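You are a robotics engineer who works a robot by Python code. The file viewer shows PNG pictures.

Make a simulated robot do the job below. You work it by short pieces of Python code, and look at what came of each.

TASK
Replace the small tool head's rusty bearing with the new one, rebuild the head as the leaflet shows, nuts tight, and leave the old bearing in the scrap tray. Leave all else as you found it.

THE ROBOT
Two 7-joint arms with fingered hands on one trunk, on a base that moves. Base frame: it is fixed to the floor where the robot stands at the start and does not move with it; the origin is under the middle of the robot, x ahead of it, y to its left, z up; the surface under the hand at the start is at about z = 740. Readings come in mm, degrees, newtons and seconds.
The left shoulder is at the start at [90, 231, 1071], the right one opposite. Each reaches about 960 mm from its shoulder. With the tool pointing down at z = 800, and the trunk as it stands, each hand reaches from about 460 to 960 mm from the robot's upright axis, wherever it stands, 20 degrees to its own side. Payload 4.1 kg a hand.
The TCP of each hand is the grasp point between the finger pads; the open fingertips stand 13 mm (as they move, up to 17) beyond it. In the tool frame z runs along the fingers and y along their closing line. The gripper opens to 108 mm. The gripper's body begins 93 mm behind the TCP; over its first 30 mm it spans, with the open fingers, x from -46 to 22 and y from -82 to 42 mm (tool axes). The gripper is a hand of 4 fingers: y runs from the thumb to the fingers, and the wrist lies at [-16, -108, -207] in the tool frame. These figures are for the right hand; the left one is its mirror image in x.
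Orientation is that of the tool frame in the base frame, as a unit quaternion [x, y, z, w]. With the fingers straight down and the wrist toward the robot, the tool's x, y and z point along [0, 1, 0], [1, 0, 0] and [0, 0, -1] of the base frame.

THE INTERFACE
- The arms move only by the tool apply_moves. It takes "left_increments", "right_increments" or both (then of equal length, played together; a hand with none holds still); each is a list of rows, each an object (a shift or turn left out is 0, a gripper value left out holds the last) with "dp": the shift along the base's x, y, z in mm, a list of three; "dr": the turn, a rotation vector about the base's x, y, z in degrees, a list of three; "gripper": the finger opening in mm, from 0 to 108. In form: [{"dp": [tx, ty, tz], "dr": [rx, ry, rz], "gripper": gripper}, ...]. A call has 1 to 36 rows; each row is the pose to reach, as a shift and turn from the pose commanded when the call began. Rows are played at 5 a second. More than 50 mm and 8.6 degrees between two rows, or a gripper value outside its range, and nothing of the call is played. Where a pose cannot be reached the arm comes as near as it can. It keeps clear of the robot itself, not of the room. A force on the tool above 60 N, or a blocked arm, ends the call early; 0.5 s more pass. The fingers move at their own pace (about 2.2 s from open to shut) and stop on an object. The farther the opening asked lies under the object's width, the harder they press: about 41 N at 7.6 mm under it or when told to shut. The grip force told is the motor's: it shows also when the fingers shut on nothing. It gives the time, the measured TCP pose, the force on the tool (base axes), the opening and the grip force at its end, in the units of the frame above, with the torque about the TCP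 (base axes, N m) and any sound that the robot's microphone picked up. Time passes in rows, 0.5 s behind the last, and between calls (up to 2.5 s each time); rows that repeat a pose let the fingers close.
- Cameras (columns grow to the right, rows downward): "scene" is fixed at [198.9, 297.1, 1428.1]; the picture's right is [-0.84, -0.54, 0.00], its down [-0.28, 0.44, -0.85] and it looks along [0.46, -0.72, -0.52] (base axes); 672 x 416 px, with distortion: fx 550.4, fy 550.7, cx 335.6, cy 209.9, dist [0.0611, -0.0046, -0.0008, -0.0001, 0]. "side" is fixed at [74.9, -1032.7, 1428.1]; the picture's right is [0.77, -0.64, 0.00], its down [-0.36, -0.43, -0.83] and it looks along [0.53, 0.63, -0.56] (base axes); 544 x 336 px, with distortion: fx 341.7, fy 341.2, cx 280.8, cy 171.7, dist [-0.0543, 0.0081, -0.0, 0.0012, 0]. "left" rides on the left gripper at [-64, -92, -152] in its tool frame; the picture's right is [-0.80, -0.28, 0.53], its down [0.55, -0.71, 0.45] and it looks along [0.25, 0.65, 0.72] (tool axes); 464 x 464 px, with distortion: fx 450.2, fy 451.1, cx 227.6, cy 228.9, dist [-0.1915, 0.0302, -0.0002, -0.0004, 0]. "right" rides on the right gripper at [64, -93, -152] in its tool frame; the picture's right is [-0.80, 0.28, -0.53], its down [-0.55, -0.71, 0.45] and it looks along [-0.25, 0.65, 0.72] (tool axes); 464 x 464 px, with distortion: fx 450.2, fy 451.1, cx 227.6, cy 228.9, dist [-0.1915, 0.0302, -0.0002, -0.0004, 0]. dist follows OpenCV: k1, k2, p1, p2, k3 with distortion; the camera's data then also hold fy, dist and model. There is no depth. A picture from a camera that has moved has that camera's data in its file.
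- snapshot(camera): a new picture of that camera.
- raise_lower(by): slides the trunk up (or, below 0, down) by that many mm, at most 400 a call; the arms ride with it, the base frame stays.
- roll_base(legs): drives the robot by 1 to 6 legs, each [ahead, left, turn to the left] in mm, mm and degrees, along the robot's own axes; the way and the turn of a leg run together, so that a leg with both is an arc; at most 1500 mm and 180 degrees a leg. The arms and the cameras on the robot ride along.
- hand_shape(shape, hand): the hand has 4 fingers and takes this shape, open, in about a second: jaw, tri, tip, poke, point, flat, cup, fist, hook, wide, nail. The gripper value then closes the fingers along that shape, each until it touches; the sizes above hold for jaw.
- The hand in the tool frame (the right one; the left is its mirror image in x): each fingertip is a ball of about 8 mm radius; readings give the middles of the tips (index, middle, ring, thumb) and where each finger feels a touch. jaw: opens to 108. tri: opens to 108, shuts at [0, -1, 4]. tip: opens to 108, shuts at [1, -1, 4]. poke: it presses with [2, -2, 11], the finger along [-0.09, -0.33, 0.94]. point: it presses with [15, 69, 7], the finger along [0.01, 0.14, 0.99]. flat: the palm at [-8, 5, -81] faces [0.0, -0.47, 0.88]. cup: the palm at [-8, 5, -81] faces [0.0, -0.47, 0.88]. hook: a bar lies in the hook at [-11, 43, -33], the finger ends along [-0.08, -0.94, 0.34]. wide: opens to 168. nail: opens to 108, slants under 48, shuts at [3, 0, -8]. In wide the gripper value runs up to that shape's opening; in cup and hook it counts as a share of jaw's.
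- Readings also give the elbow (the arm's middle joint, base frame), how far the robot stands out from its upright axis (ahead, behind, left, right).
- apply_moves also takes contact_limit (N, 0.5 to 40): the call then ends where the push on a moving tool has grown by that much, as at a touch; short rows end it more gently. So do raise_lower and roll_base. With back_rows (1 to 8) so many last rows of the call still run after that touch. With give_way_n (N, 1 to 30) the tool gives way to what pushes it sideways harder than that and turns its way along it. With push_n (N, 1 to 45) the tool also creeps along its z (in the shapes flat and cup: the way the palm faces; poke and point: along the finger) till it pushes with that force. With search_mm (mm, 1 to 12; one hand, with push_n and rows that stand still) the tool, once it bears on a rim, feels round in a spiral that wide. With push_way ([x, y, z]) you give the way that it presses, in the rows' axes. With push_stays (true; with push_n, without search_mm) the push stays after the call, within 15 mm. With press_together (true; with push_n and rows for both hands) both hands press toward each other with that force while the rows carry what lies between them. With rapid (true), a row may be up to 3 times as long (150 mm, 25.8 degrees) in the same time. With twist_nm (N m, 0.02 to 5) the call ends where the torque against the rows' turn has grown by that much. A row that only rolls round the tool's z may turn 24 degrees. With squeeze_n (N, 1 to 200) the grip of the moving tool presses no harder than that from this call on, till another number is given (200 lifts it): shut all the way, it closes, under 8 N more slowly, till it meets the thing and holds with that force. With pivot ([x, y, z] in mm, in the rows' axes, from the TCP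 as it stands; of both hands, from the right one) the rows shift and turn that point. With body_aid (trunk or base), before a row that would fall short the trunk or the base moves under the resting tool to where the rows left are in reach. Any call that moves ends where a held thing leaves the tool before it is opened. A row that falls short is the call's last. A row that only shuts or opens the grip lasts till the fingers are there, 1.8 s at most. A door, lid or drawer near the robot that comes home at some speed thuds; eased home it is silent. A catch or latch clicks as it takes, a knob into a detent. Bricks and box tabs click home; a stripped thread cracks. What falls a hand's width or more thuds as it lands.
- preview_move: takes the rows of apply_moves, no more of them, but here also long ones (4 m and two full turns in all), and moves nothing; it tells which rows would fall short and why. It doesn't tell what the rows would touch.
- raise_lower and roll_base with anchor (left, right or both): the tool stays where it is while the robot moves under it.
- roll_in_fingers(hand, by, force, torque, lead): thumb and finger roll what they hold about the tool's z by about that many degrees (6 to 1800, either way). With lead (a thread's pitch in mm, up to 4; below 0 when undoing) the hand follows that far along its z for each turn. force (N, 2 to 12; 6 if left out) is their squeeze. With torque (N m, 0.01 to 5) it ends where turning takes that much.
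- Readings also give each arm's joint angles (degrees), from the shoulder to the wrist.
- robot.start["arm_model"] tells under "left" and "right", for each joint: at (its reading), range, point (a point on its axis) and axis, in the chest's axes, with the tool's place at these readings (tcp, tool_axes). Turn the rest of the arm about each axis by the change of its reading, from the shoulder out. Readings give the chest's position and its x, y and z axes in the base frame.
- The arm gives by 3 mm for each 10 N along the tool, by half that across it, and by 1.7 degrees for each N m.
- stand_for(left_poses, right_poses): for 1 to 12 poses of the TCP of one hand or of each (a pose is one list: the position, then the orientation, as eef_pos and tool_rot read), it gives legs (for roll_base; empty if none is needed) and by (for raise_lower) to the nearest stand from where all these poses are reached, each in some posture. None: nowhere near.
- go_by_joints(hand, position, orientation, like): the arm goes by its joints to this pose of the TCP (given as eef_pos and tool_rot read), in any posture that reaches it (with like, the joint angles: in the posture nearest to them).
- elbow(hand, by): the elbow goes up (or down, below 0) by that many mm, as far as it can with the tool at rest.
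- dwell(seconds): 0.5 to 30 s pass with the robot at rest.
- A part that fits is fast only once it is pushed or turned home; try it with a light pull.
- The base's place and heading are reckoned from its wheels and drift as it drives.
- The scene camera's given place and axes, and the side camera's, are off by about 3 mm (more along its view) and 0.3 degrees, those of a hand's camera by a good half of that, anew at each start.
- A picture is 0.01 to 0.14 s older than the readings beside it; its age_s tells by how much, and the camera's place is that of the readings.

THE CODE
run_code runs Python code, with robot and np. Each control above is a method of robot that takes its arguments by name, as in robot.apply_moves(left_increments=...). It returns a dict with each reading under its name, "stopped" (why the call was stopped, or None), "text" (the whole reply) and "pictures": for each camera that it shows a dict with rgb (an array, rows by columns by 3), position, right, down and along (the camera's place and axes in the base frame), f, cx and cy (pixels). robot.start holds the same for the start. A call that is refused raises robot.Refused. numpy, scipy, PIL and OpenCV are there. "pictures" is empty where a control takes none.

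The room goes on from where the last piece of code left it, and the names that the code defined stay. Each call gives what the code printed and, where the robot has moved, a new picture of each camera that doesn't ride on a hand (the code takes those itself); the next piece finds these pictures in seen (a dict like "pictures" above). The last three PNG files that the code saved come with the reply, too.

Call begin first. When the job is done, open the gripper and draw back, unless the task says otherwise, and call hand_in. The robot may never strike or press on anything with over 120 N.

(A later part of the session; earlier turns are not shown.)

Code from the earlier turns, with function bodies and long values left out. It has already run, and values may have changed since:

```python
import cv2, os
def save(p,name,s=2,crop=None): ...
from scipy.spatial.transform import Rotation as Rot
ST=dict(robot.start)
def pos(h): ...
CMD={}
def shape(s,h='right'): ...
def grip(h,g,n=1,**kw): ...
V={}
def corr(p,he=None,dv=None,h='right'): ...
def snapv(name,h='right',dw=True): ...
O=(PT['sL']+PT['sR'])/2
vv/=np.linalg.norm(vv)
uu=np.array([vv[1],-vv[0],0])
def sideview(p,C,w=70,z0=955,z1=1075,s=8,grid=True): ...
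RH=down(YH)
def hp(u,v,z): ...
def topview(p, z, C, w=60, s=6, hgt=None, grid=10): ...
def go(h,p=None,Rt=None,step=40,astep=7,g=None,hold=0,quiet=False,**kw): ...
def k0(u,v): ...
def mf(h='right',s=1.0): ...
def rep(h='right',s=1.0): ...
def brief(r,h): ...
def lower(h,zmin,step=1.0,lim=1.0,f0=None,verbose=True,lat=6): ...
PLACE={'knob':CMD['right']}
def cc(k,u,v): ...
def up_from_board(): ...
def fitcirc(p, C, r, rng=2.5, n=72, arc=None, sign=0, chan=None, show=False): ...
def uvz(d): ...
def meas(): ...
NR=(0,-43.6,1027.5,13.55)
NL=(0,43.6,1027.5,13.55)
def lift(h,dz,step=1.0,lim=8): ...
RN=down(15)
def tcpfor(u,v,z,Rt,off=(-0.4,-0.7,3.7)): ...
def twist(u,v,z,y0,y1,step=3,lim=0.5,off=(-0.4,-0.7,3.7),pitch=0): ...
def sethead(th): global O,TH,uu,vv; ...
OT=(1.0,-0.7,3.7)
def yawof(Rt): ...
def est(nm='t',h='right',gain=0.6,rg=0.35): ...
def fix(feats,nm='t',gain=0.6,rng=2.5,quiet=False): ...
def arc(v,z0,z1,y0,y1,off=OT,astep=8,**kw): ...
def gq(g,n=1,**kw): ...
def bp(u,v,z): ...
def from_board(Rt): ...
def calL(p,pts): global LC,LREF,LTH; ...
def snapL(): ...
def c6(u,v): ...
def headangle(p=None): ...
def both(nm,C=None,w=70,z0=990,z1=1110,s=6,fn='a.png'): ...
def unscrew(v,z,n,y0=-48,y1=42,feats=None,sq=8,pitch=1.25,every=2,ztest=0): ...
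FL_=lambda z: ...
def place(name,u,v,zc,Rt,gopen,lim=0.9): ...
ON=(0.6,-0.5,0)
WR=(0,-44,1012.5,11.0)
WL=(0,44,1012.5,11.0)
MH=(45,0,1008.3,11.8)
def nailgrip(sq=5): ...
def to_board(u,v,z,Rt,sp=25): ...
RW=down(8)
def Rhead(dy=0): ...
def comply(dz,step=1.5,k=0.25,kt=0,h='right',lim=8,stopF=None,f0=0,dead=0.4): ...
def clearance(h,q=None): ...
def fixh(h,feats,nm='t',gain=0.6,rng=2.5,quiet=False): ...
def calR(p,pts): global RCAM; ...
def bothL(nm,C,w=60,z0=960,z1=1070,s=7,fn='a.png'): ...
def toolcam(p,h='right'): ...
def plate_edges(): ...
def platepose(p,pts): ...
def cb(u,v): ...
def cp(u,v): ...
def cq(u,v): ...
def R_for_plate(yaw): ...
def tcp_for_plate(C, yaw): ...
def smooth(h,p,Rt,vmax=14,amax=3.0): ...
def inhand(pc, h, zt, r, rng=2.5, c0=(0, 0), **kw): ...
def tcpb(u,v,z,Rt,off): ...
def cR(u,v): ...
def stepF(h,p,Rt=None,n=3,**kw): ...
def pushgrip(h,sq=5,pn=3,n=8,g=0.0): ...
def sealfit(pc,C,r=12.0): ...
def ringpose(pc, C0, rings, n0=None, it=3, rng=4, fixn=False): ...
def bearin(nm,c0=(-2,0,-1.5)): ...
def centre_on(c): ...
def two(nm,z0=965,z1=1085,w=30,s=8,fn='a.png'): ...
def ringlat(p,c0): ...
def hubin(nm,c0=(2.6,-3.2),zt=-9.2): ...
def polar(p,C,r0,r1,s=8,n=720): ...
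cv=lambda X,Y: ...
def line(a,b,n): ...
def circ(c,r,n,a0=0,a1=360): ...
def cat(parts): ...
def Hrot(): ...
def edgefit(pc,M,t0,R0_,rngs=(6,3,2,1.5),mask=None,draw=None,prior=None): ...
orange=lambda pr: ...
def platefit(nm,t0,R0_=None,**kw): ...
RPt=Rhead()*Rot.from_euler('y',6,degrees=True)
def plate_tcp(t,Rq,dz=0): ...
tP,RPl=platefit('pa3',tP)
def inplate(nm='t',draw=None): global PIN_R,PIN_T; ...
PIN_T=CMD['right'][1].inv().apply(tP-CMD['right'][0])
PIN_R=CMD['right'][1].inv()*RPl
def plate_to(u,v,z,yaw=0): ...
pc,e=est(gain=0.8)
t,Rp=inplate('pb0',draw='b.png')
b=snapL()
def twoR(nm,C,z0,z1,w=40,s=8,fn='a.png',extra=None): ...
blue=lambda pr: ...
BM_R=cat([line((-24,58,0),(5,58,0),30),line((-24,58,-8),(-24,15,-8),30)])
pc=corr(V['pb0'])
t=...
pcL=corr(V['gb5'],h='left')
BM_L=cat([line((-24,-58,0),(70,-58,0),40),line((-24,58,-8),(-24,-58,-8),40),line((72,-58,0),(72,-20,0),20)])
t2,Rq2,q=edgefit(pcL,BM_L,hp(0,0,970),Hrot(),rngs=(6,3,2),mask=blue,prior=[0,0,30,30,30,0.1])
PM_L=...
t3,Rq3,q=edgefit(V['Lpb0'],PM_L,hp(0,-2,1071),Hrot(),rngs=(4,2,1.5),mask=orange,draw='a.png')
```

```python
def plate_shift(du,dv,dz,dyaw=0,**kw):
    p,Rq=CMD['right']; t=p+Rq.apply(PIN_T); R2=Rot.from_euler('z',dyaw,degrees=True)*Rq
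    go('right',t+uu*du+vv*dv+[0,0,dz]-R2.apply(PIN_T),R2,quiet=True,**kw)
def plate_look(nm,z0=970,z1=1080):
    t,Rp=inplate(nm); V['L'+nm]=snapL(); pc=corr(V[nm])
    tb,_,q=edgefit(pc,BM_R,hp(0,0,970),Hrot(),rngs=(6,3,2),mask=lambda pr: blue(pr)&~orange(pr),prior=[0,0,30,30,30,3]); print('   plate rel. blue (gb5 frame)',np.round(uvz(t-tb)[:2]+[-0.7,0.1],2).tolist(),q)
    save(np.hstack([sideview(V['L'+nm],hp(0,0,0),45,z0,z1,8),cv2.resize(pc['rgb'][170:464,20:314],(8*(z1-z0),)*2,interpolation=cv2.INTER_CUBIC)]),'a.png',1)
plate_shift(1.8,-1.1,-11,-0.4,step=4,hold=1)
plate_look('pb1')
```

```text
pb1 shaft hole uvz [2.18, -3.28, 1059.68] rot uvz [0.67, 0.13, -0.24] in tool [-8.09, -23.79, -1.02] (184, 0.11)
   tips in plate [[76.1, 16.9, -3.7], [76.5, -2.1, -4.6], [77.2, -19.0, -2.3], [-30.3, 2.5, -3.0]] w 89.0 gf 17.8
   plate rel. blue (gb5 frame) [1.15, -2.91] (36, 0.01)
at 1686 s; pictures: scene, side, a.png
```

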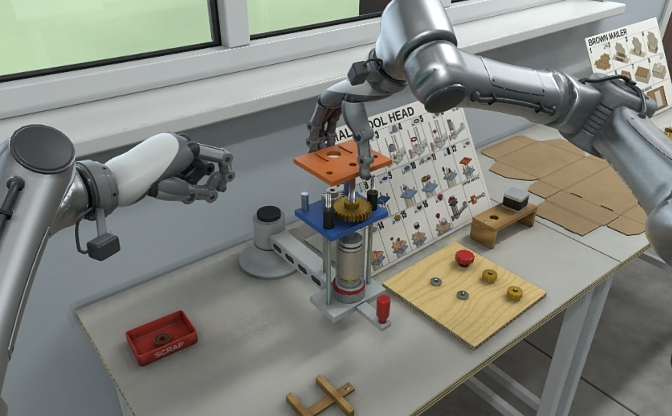

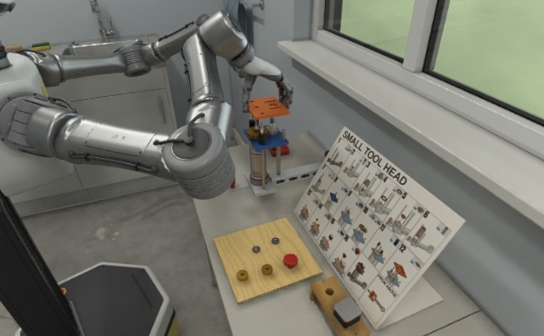

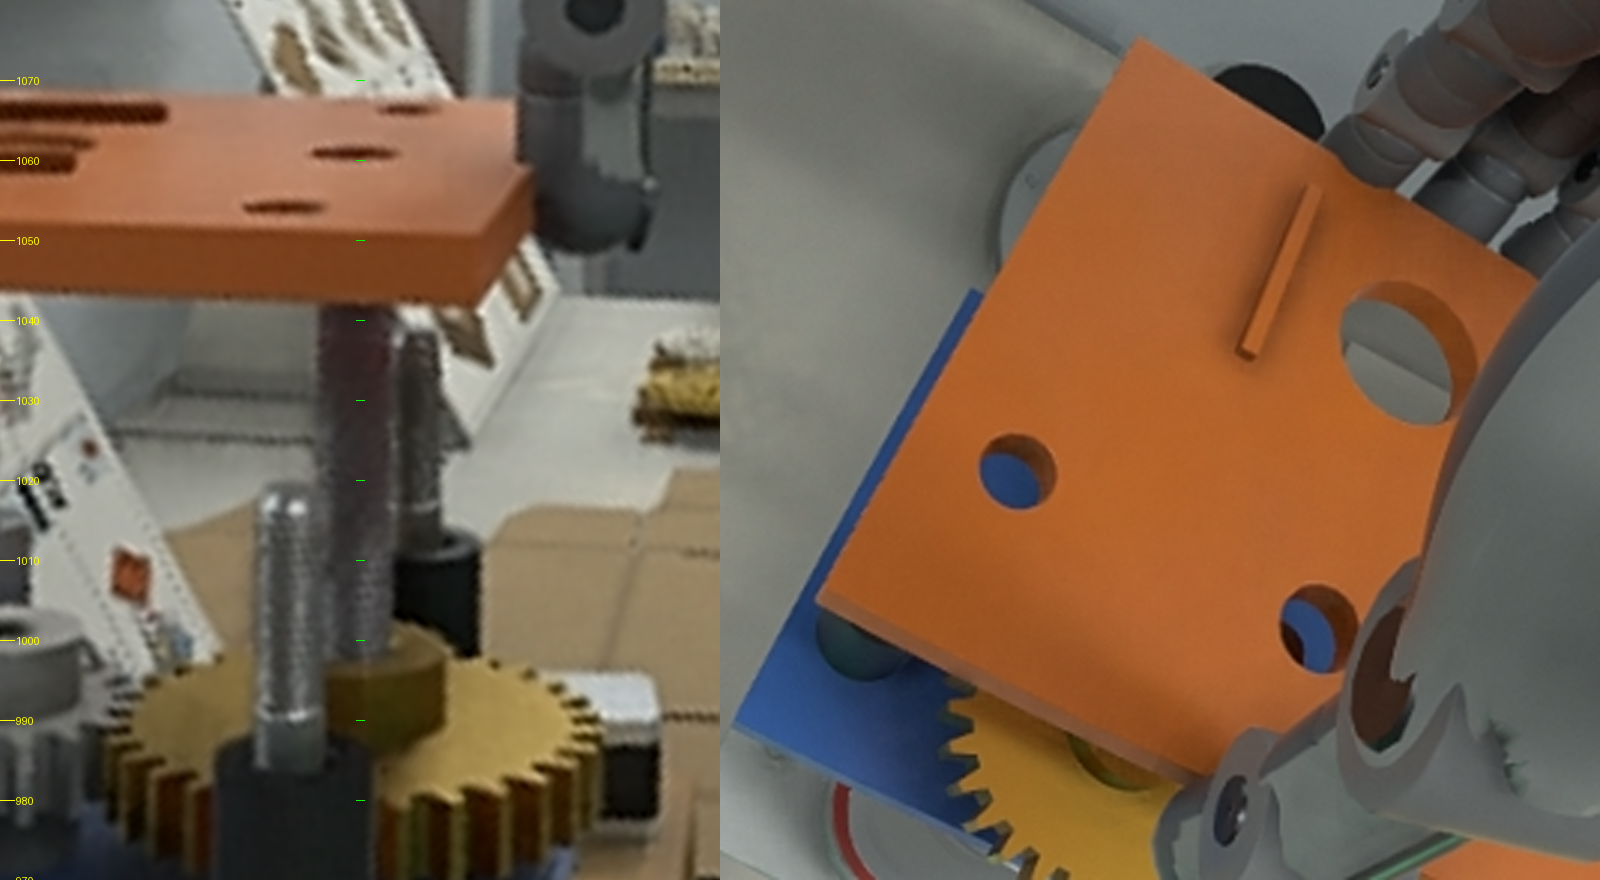

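```python
plate_shift(0,0.6,-1.5)
f=comply(-11,1.5,stopF=1.5,f0=-2.25,lim=6,dead=0.6)
if f[2]<-1.0:
    plate_shift(-1.1,2.2,-4,step=2,hold=1); rep()
plate_look('pb2')
```

```text
1056.4:[-0.1, 0.0, -2.1] 1054.9:[0.2, -0.1, -2.0] 1053.4:[-0.1, 0.1, -2.1] 1051.9:[0.5, 0.3, -1.9] 1050.4:[0.0, -0.1, -2.3] 1048.9:[-0.1, -0.2, -2.2] 1047.4:[0.0, 0.1, -2.0] 1046.9:[0.3, 0.2, -1.9]
meanF uvz [-0.15, -0.11, -2.65] w 89.0 gf 17.7 touch [[9.0, 48.2, 4.2], [-10.5, 46.7, 4.3], [-27.1, 47.6, 0.3], [-5.8, -49.0, 0.5]]
pb2 shaft hole uvz [0.98, -0.57, 1043.05] rot uvz [-0.05, -0.07, -0.4] in tool [-8.19, -23.88, -0.9] (173, 0.17)
   tips in plate [[76.0, 16.9, -2.3], [76.6, -1.8, -4.7], [77.4, -18.2, -3.4], [-30.2, 2.5, -2.7]] w 89.0 gf 17.8
   plate rel. blue (gb5 frame) [0.62, -0.07] (37, 0.04)
at 1700 s; pictures: scene, side, a.png
```

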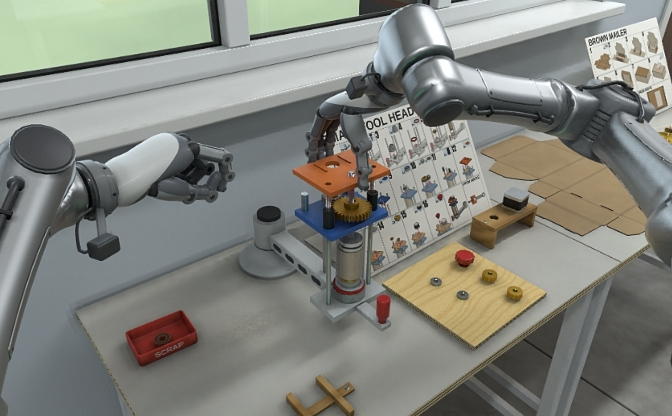

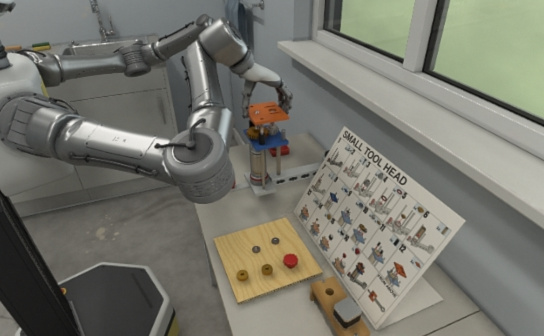

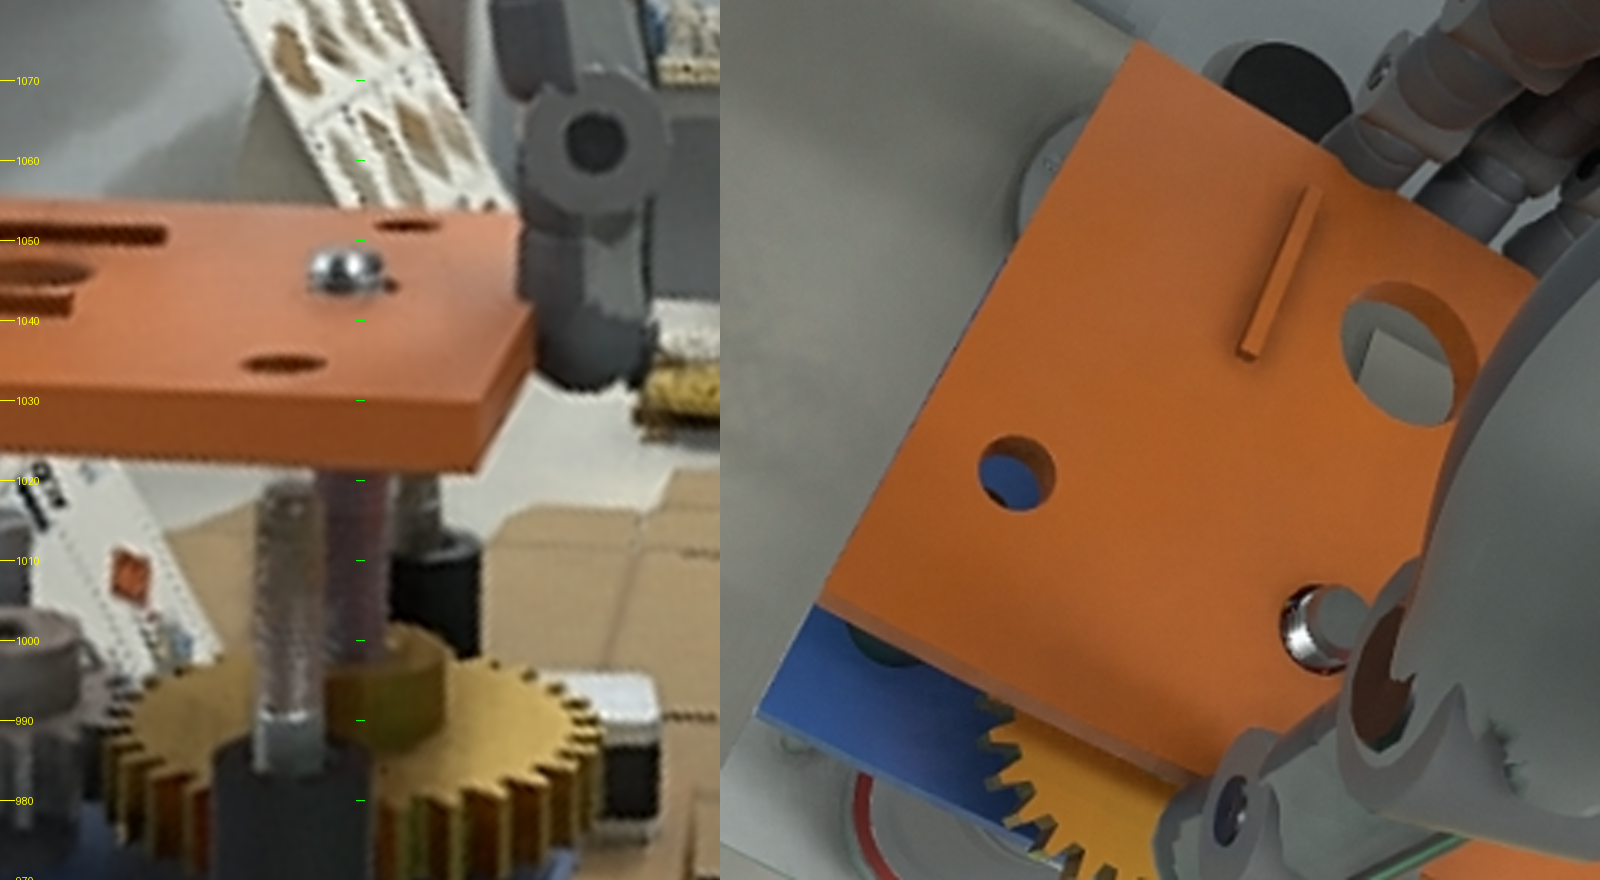

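```python
plate_shift(-0.85,0,-3,-0.45)
f=comply(-10,1.5,kt=3,stopF=1.5,f0=-2.25,lim=6,dead=0.6)
if f[2]<-1.0:
    f=comply(-17,3,kt=3,stopF=1.5,f0=-2.25,lim=6,dead=0.6)
if f[2]<-1.0:
    f=comply(-8,1.2,kt=3,stopF=2.6,f0=-2.25,lim=6,dead=0.6)
print(ST['right_wrist_torque'])
plate_look('pb3',950,1060)
```

```text
1038.4:[-0.1, 0.1, -2.2]T-0.01 1036.9:[-0.2, -0.3, -1.6]T-0.03 1035.4:[-0.1, 0.1, -2.4]T0.01 1033.9:[0.4, -0.3, -2.0]T-0.04 1032.4:[0.2, 0.0, -2.2]T0.01 1030.9:[-0.1, -0.1, -2.6]T0.0 1029.9:[-0.4, -0.4, -1.8]T0.02
1026.9:[-0.0, -0.0, -2.3]T0.01 1023.9:[-0.1, 0.1, -2.4]T-0.02 1020.9:[-0.1, -0.2, -2.1]T-0.01 1017.9:[0.2, 0.3, -2.2]T-0.02 1014.9:[0.0, -0.1, -2.1]T0.02 1012.9:[-0.1, -0.7, -2.2]T0.0
1011.7:[0.2, -0.1, -1.6]T-0.01 1010.5:[-0.2, -0.4, -1.9]T0.0 1009.3:[-0.4, 0.1, -2.1]T-0.03 1008.1:[0.0, 0.2, -2.1]T0.01 1006.9:[0.1, 0.2, -1.0]T0.03 1005.7:[-0.2, 0.9, 1.8]T0.0 CONTACT
[-0.06, -0.14, 0.0]
pb3 shaft hole uvz [0.22, -0.52, 1005.78] rot uvz [0.77, -0.22, -0.52] in tool [-8.15, -23.79, -0.82] (163, 0.1)
   tips in plate [[76.0, 16.4, -2.7], [76.5, -2.3, -4.8], [77.1, -18.9, -2.8], [-30.3, 2.6, -2.6]] w 89.0 gf 17.9
   plate rel. blue (gb5 frame) [42.03, -0.6] (0, 0.0)
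at 1726 s; pictures: scene, side, a.png
```

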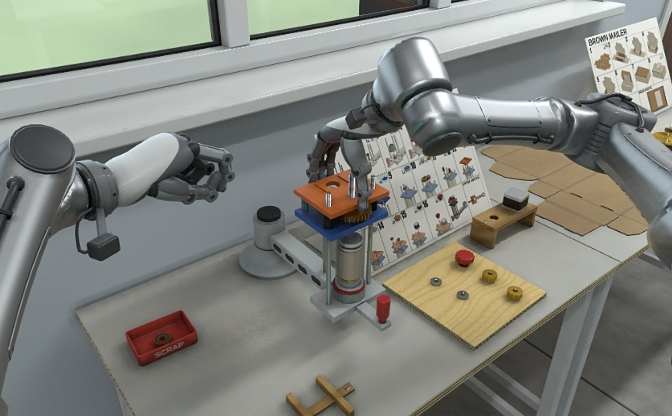

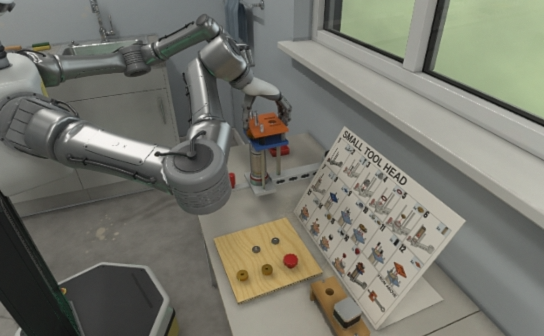

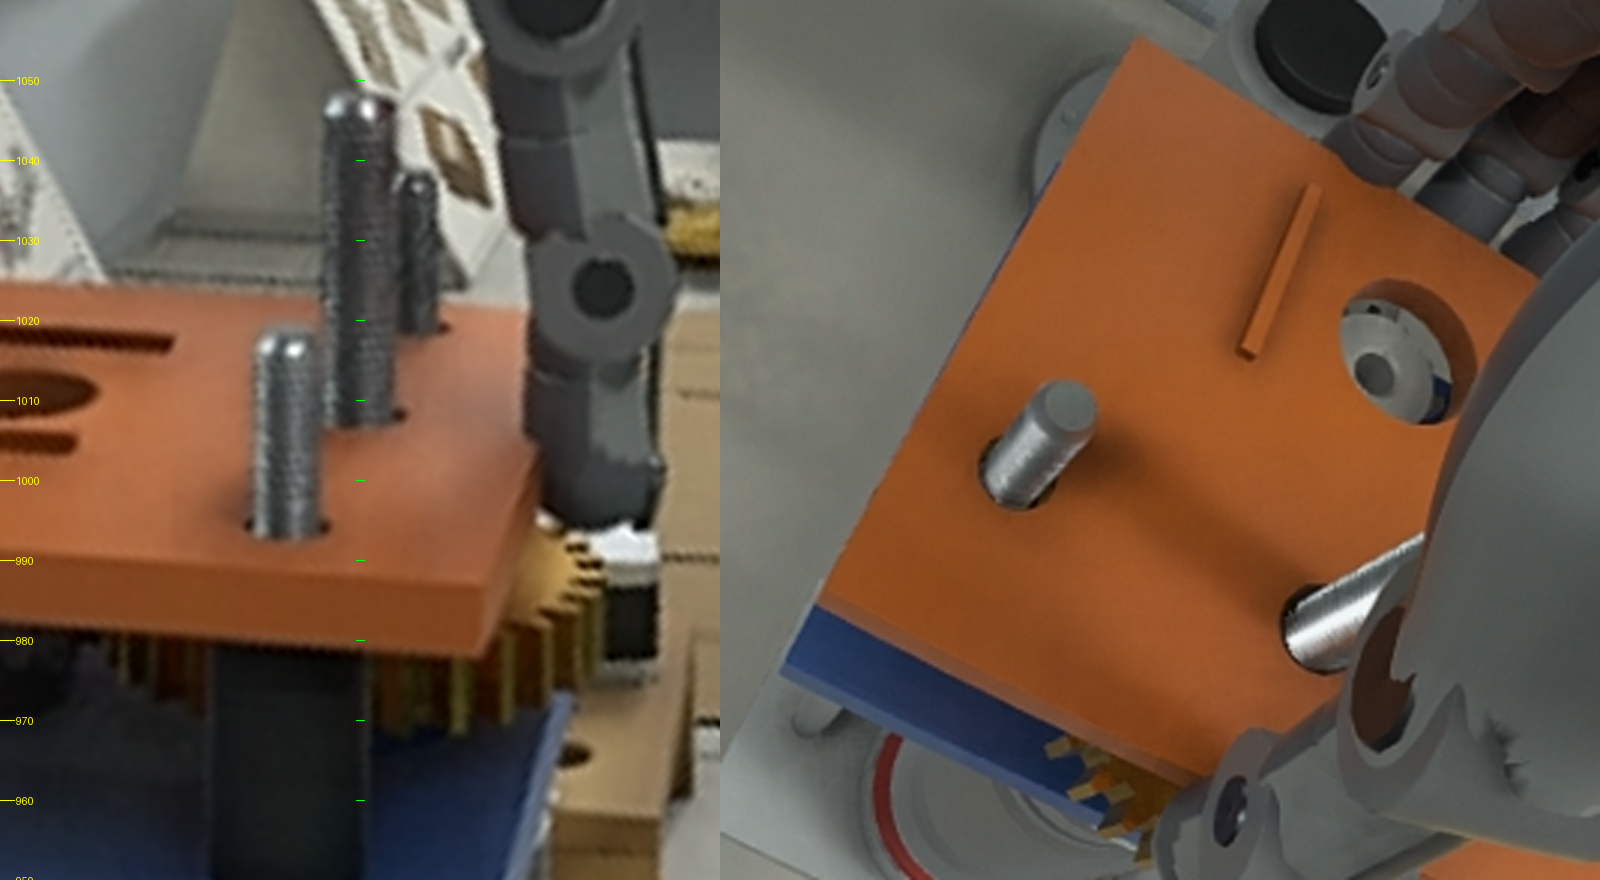

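```python
stepF('right',CMD['right'][0]+[0,0,0.6],n=1)
grip('right',108,2); rep()
lift('right',9,3,lim=1.5)
P=CMD['right'][0].copy(); P[2]=1070
go('right',P,step=6,contact_limit=1.5,quiet=True)
go('right',P+[0,0,15],Rhead(),step=10,astep=3,hold=1,quiet=True)
pc,e=est('pb4',gain=0.8); tP,RPl=platefit('pb4',hp(0,0,1008)); V['Lpb4']=snapL()
t3,Rq3,q=edgefit(V['Lpb4'],PM_L,hp(0,0,1008),Hrot(),rngs=(4,2,1.5),mask=orange); print('orange in LC',uvz(t3-O)[:2],t3[2],(Hrot().inv()*Rq3).as_rotvec(degrees=True),q)
save(np.hstack([sideview(V['Lpb4'],hp(20,0,0),65,950,1060,7),topview(pc,1008,hp(20,0,0),64,6,grid=0)[:770].repeat(1,0)[:768].tolist() and cv2.resize(topview(pc,1008,hp(20,0,0),64,6,grid=0),(770,770))]),'a.png',1)
for k in('wR','wL','nR','nL','motor','knob'): print(k,np.round(PLACE[k][0],1).tolist(),round(yawof(PLACE[k][1]),1),np.round(PLACE[k][1].apply([0,0,1]),2).tolist())
print(WR,WL,NR,NL,MH,yawof(RW),yawof(RH),yawof(RN),ON,OT)
save(np.vstack([np.hstack([V[n+k]['rgb'][200:464,60:324] for k in ('_held','_down','_rel','_board')]) for n in('wR','wL')]),'b.png',1.5)
```

```text
grip->108: w=104.2 gf=0.1 F=[-0.6, 0.0, -0.4] tips=[[9.5, 60.5, 3.3], [-9.5, 62.2, 4.6], [-28.2, 62.0, -0.5], [-6.8, -60.8, 1.7]] {}
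meanF uvz [-0.18, 0.06, -0.11] w 104.2 gf 0.0 touch None
1009.3:(0.2,-0.1,-0.3) 1012.3:(-0.3,0.0,-0.2) 1015.3:(-0.3,-0.3,-0.4)
pb4 shaft hole uvz [0.03, 1.24, 1007.29] rot uvz [0.01, 0.06, -0.62] in tool [-7.18, -24.34, 76.54] (187, 0.11)
orange in LC [-0.3 -1.8] 1007.9859521340894 [-0.1 -0.5 -1. ] (102, 0.11)
wR [427.1, -512.8, 753.4] 5.0 [0.0, 0.0, -1.0]
wL [484.7, -521.7, 753.2] 7.9 [-0.0, 0.0, -1.0]
nR [402.9, -585.2, 766.7] 42.0 [-0.0, -0.0, -1.0]
nL [347.7, -566.2, 764.4] 42.0 [0.0, 0.0, -1.0]
motor [432.5, -810.1, 822.0] -10.0 [0.0, 0.0, -1.0]
knob [464.1, -605.0, 771.6] 71.5 [0.0, 0.0, -1.0]
(0, -44, 1012.5, 11.0) (0, 44, 1012.5, 11.0) (0, -43.6, 1027.5, 13.55) (0, 43.6, 1027.5, 13.55) (45, 0, 1008.3, 11.8) 7.99999999999999 71.5 14.999999999999998 (0.6, -0.5, 0) (1.0, -0.7, 3.7)
at 1738 s; pictures: scene, side, a.png, b.png
```

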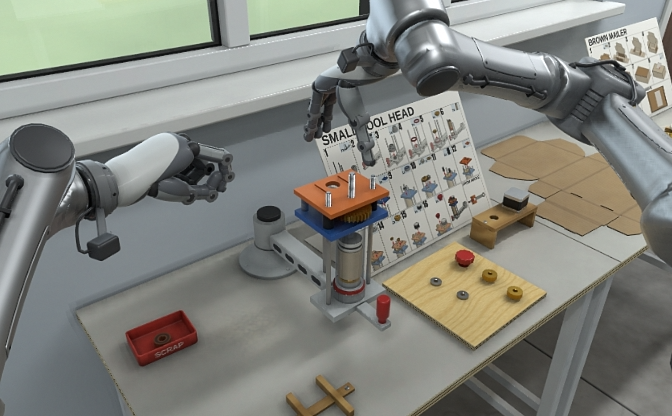

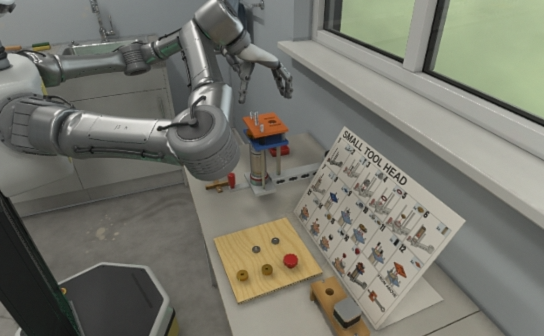

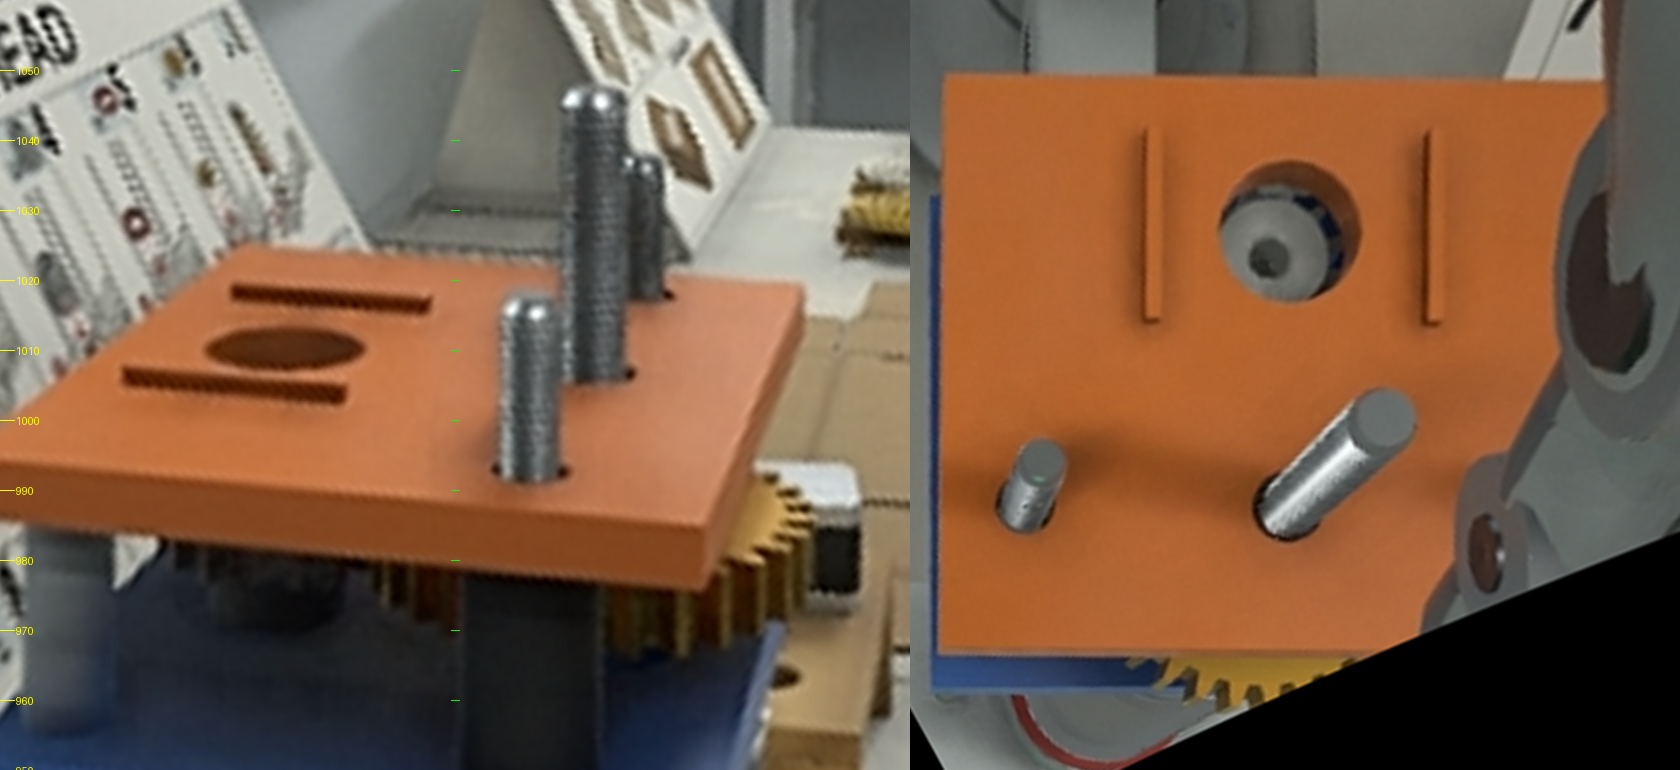

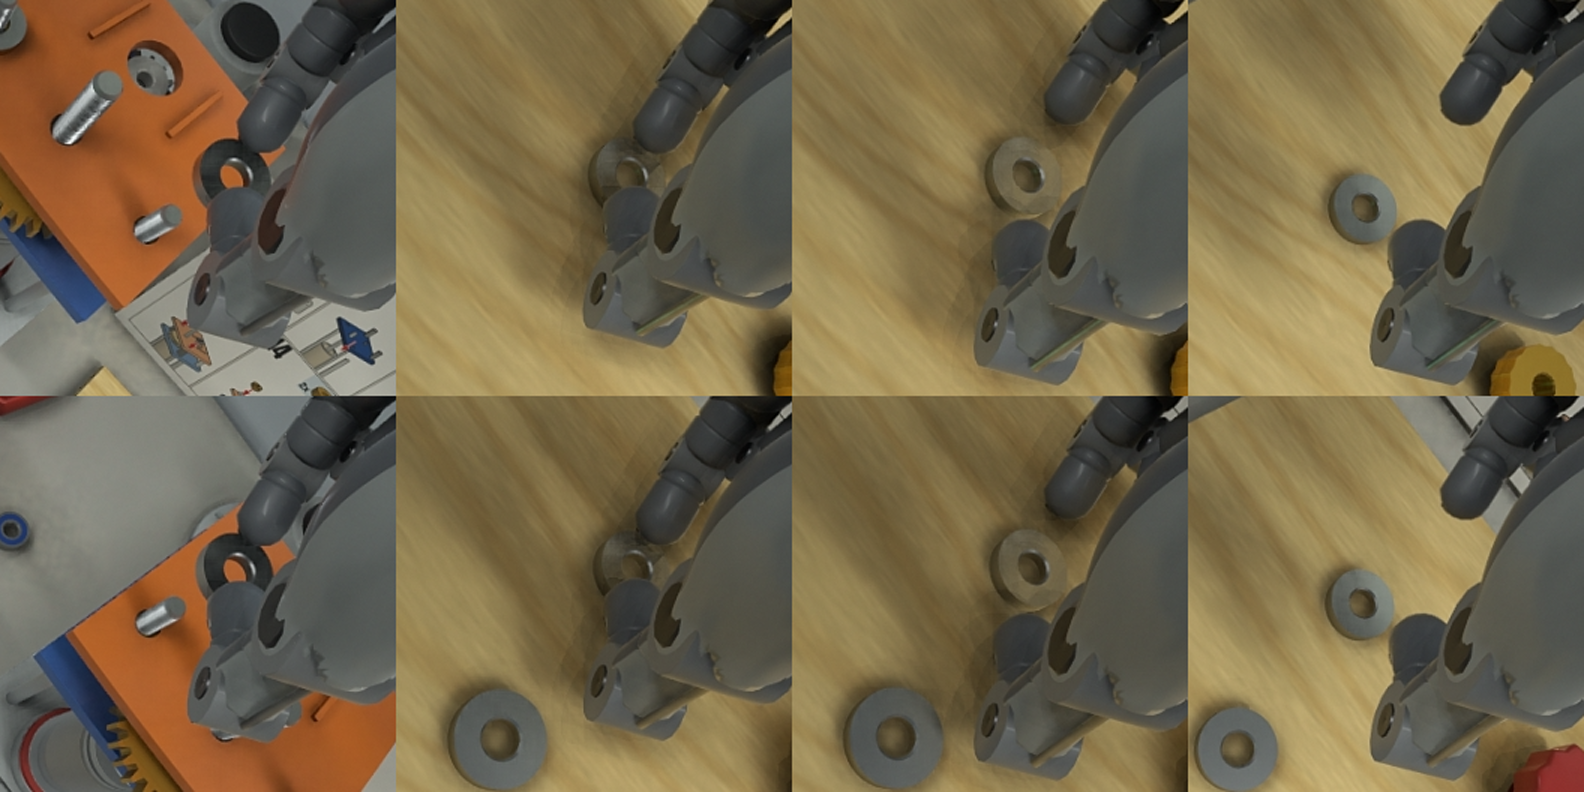

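```python
WM=cat([circ((0,0,0),11,60),circ((0,0,0),5,30)])
def washfit(nm,t0,tilt=False,draw=None):
    pc=corr(V[nm]); t,Rq,q=edgefit(pc,WM,np.array(t0,float),Hrot(),rngs=(5,3,2,1.5),prior=[0,0,0.3 if tilt else 30,0.02 if tilt else 30,0.02 if tilt else 30,30],draw=draw)
    tt=pc['tr'].inv().apply(t-pc['tp']); print(nm,'uvz',np.round([(t-O)@uu,(t-O)@vv,t[2]],2).tolist(),'tool',np.round(tt,2).tolist(),'tilt uv',np.round(uvz(np.degrees(Rq.apply([0,0,1])))[:2],1).tolist(),q); return t,tt
for n in('wL','wR'):
    P,Rq=PLACE[n]
    for k in('_rel','_board'): washfit(n+k,P+Rq.apply([0.6,-0.5,-2]),True)
    washfit(n+'_held',V[n+'_held']['tp']+V[n+'_held']['tr'].apply([0.6,-0.5,-1.5]),True)
shape('nail'); grip('right',33,2)
P,Rq=PLACE['wL']
smooth('right',bp(-30,-160,1085),Rq,vmax=28,amax=5)
smooth('right',P+[0,0,35],Rq,vmax=26,amax=5); print(ST['right_joint angles'])
pc,e=est('wa0',gain=1); print(e); t,tt=washfit('wa0',P+Rq.apply([0.6,-0.5,-2]),True,draw='a.png')
```

```text
wL_rel uvz [-22.58, -201.63, 755.94] tool [1.77, 0.92, -2.76] tilt uv [0.2, -0.1] (70, 0.08)
wL_board uvz [-23.61, -201.21, 755.8] tool [3.08, 0.45, 35.2] tilt uv [-0.7, -1.1] (85, 0.1)
wL_held uvz [-0.71, 44.87, 1070.42] tool [1.45, 0.68, -1.22] tilt uv [-0.3, 2.0] (63, 0.2)
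wR_rel uvz [-81.08, -211.34, 754.81] tool [2.27, -0.16, -1.39] tilt uv [-0.4, 0.7] (73, 0.11)
wR_board uvz [-80.81, -211.62, 755.88] tool [2.23, 0.82, 35.12] tilt uv [-0.7, -1.2] (83, 0.14)
wR_held uvz [-3.21, -42.33, 1070.58] tool [3.2, -2.15, -4.18] tilt uv [1.1, 3.2] (65, 0.11)
nail 102.2 [[0.7, 56.7, 4.2], [-9.9, -4.3, -49.9], [-27.6, -7.8, -54.2], [-6.8, -60.8, 1.7]] None
grip->33: w=34.4 gf=0.0 F=[-0.1, -1.5, -0.4] tips=[[0.9, 23.5, -7.5], [-10.2, -4.1, -50.9], [-26.9, -7.9, -60.5], [-1.1, -25.0, -8.9]] {}
[14.4, 105.8, -56.0, 120.8, 33.4, -16.2, 64.2]
[-0.8 -0.1 -0.1]
wa0 uvz [-23.6, -200.66, 755.4] tool [3.05, 1.18, 32.68] tilt uv [-0.8, -0.4] (83, 0.14)
at 1748 s; pictures: scene, side, a.png
```

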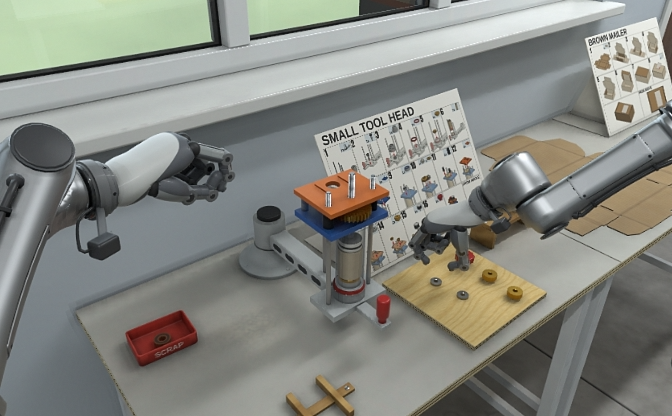

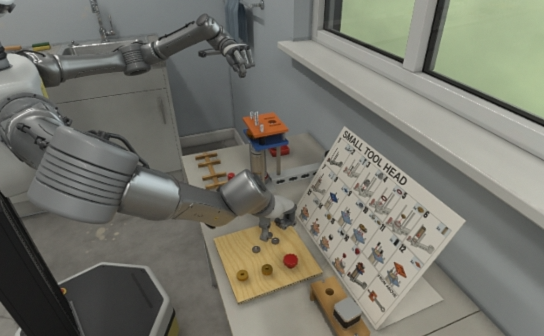

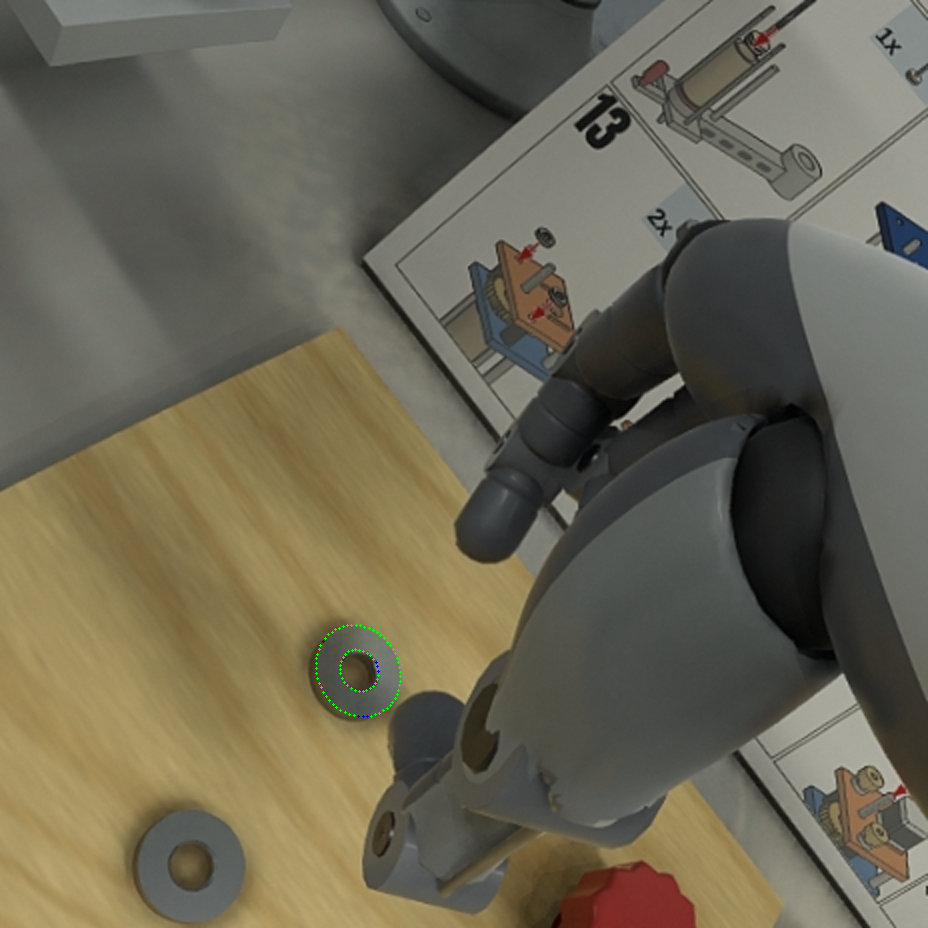

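```python
def pick_washer(t,Rq,tag):
    t=np.array([t[0],t[1],755.7]); OW=np.array([1.0,0.0,0])
    go('right',t-Rq.apply(OW)+[0,0,8],Rq,step=7,hold=1,quiet=True)
    pc,e=est(tag+'1',gain=0.5); t,tt=washfit(tag+'1',t)
    go('right',t-Rq.apply(OW)+[0,0,0],Rq,step=3,hold=1,quiet=True,contact_limit=2)
    snapv(tag+'2'); t,tt=washfit(tag+'2',t)
    go('right',t-Rq.apply(OW)+[0,0,-1],Rq,hold=0,quiet=True)
    ok=lower('right',748,1.0,0.9); assert ok
    snapv(tag+'3'); t,tt=washfit(tag+'3',t)
    nailgrip(5); snapv(tag+'4')
    lift('right',8,2); rep(); print(ST['right_fingertips'])
    snapv(tag+'5'); p,Rq=CMD['right']; t,tt=washfit(tag+'5',p+Rq.apply([1,0,-2]),True)
    save(np.hstack([V[tag+k]['rgb'][260:400,120:260] for k in '345']),'a.png',3.6)
pick_washer(t,PLACE['wL'][1],'wa')
```

```text
wa1 uvz [-24.54, -200.78, 755.7] tool [1.73, -1.62, 8.06] tilt uv [0.0, -0.0] (66, 0.14)
wa2 uvz [-23.99, -201.22, 755.7] tool [0.36, 0.29, -0.0] tilt uv [0.0, -0.0] (61, 0.09)
f0 0.22 753.7:(-0.2,0.0,-0.2) 752.7:(-0.0,0.6,-0.2) 751.7:(0.4,0.2,0.3) 750.7:(0.4,-0.1,3.0)
wa3 uvz [-24.14, -200.95, 755.7] tool [1.32, -0.01, -5.0] tilt uv [0.0, -0.0] (73, 0.2)
t=1762.0 stop=None pos=[ 484.4 -519.7  750.9] F=[-1.1  0.4  3.2] T=[0.01, 0.0, 0.02] w=18.2 gf=5.4 | 
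[[2.1, 15.9, -7.8], [-9.5, -3.0, -61.0], [-27.2, -5.1, -69.6], [1.2, -14.8, -9.8]] [[2.2, 11.3, -3.5], None, None, [0.4, -9.9, -4.1]]
meanF uvz [-0.47, -0.74, 3.74] w 18.2 gf 4.7 touch [[2.0, 10.8, -4.3], None, None, [0.6, -9.8, -3.9]]
752.4:(-0.5,0.0,0.1) 754.4:(0.1,-0.5,-0.2) 756.4:(-0.1,0.1,-0.1) 758.4:(0.3,0.2,0.6)
meanF uvz [0.17, -0.1, -0.09] w 17.2 gf 5.6 touch [[-0.2, 12.0, -1.9], None, None, [-2.3, -8.8, -2.1]]
[[2.1, 15.9, -7.8], [-9.5, -3.0, -61.0], [-27.2, -5.1, -69.6], [1.2, -15.6, -9.3]]
wa5 uvz [-21.82, -199.96, 760.62] tool [1.18, 2.51, -2.22] tilt uv [-0.6, 4.0] (61, 0.12)
at 1769 s; pictures: scene, side, a.png
```

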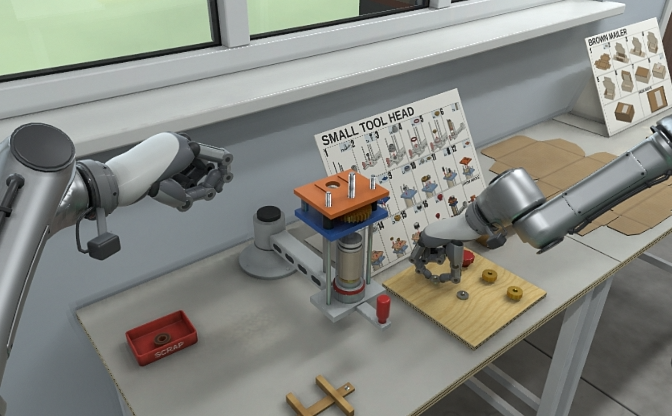

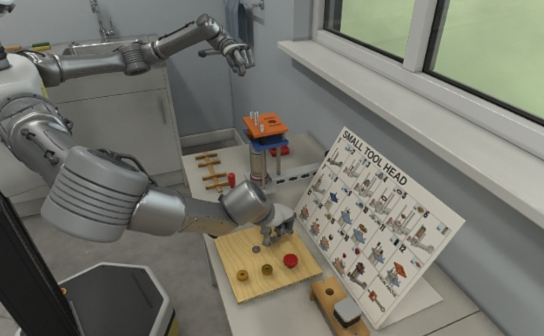

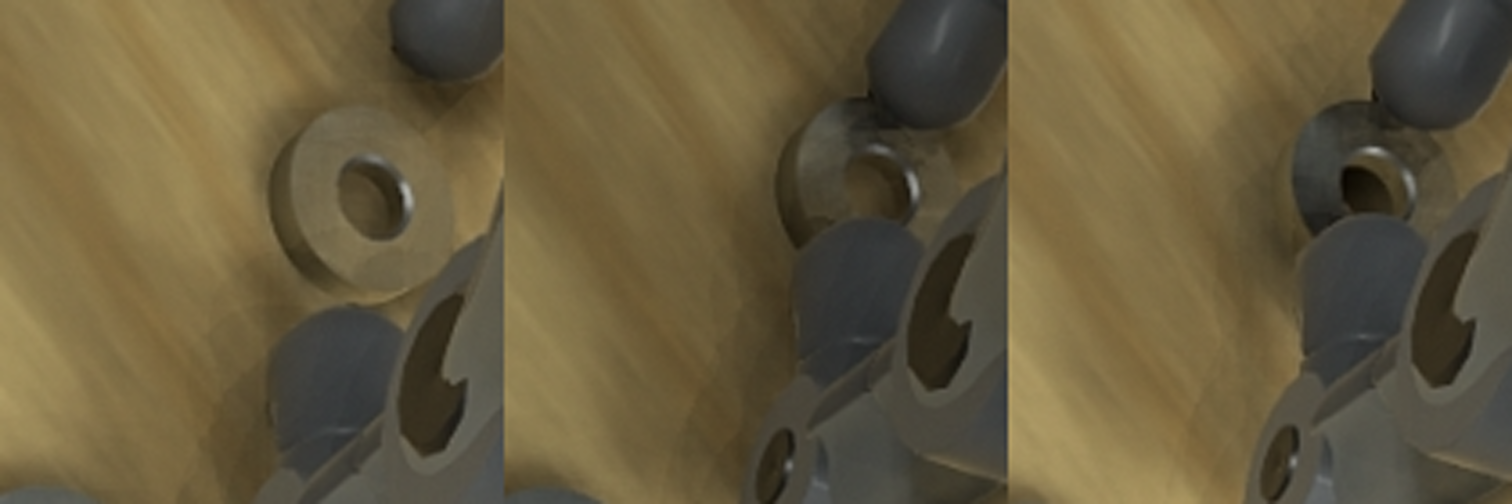

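```python
mf('right',3); snapv('wa6'); p,Rq=CMD['right']; t,OW=washfit('wa6',p+Rq.apply([1.2,2.2,-2]),True); print(ST['right_touch'],ST['right_gripper_width'])
Rq=PLACE['wL'][1]
smooth('right',CMD['right'][0]+[0,0,70],Rq,vmax=12)
smooth('right',bp(-30,-150,1075),Rq,vmax=18)
print(ST['right_gripper_width'],ST['right_gripper_force'])
smooth('right',tcpfor(0,44,1068,Rq,OW),Rq,vmax=16)
smooth('right',tcpfor(0,44,1046,Rq,OW),Rq,vmax=8)
print(ST['right_gripper_width'],ST['right_gripper_force'],ST['right_joint angles'],ST['left_joint angles'],pos('left'),ST['chest position'])
pc,e=est('wb0',gain=0.8); V['Lwb0']=snapL(); p,Rq=CMD['right']; t,OW=washfit('wb0',p+Rq.apply(OW),True,draw='b.png')
twoR('wb0',hp(0,44,0),995,1065,w=30,s=11)
```

```text
wa6 uvz [-21.96, -199.95, 760.78] tool [1.25, 2.39, -2.38] tilt uv [-0.5, 3.8] (61, 0.16)
[[0.5, 11.6, -1.4], None, None, [-1.8, -8.5, -3.1]] 17.2
14.4 2.7
14.4 3.0 [55.4, 77.0, -30.8, 131.1, 71.8, -85.9, 55.8] [76.1, 27.1, -42.5, 75.3, 128.1, -53.7, -51.1] [ 665.7 -151.9 1064.9] [5.1, -1.4, 1109.5]
wb0 uvz [-0.21, 43.5, 1045.69] tool [1.52, 2.09, -0.66] tilt uv [-4.1, 9.6] (56, 0.14)
right uv [-0.98, -0.19] right uv [-0.12, -0.99]
at 1786 s; pictures: scene, side, b.png, a.png
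```

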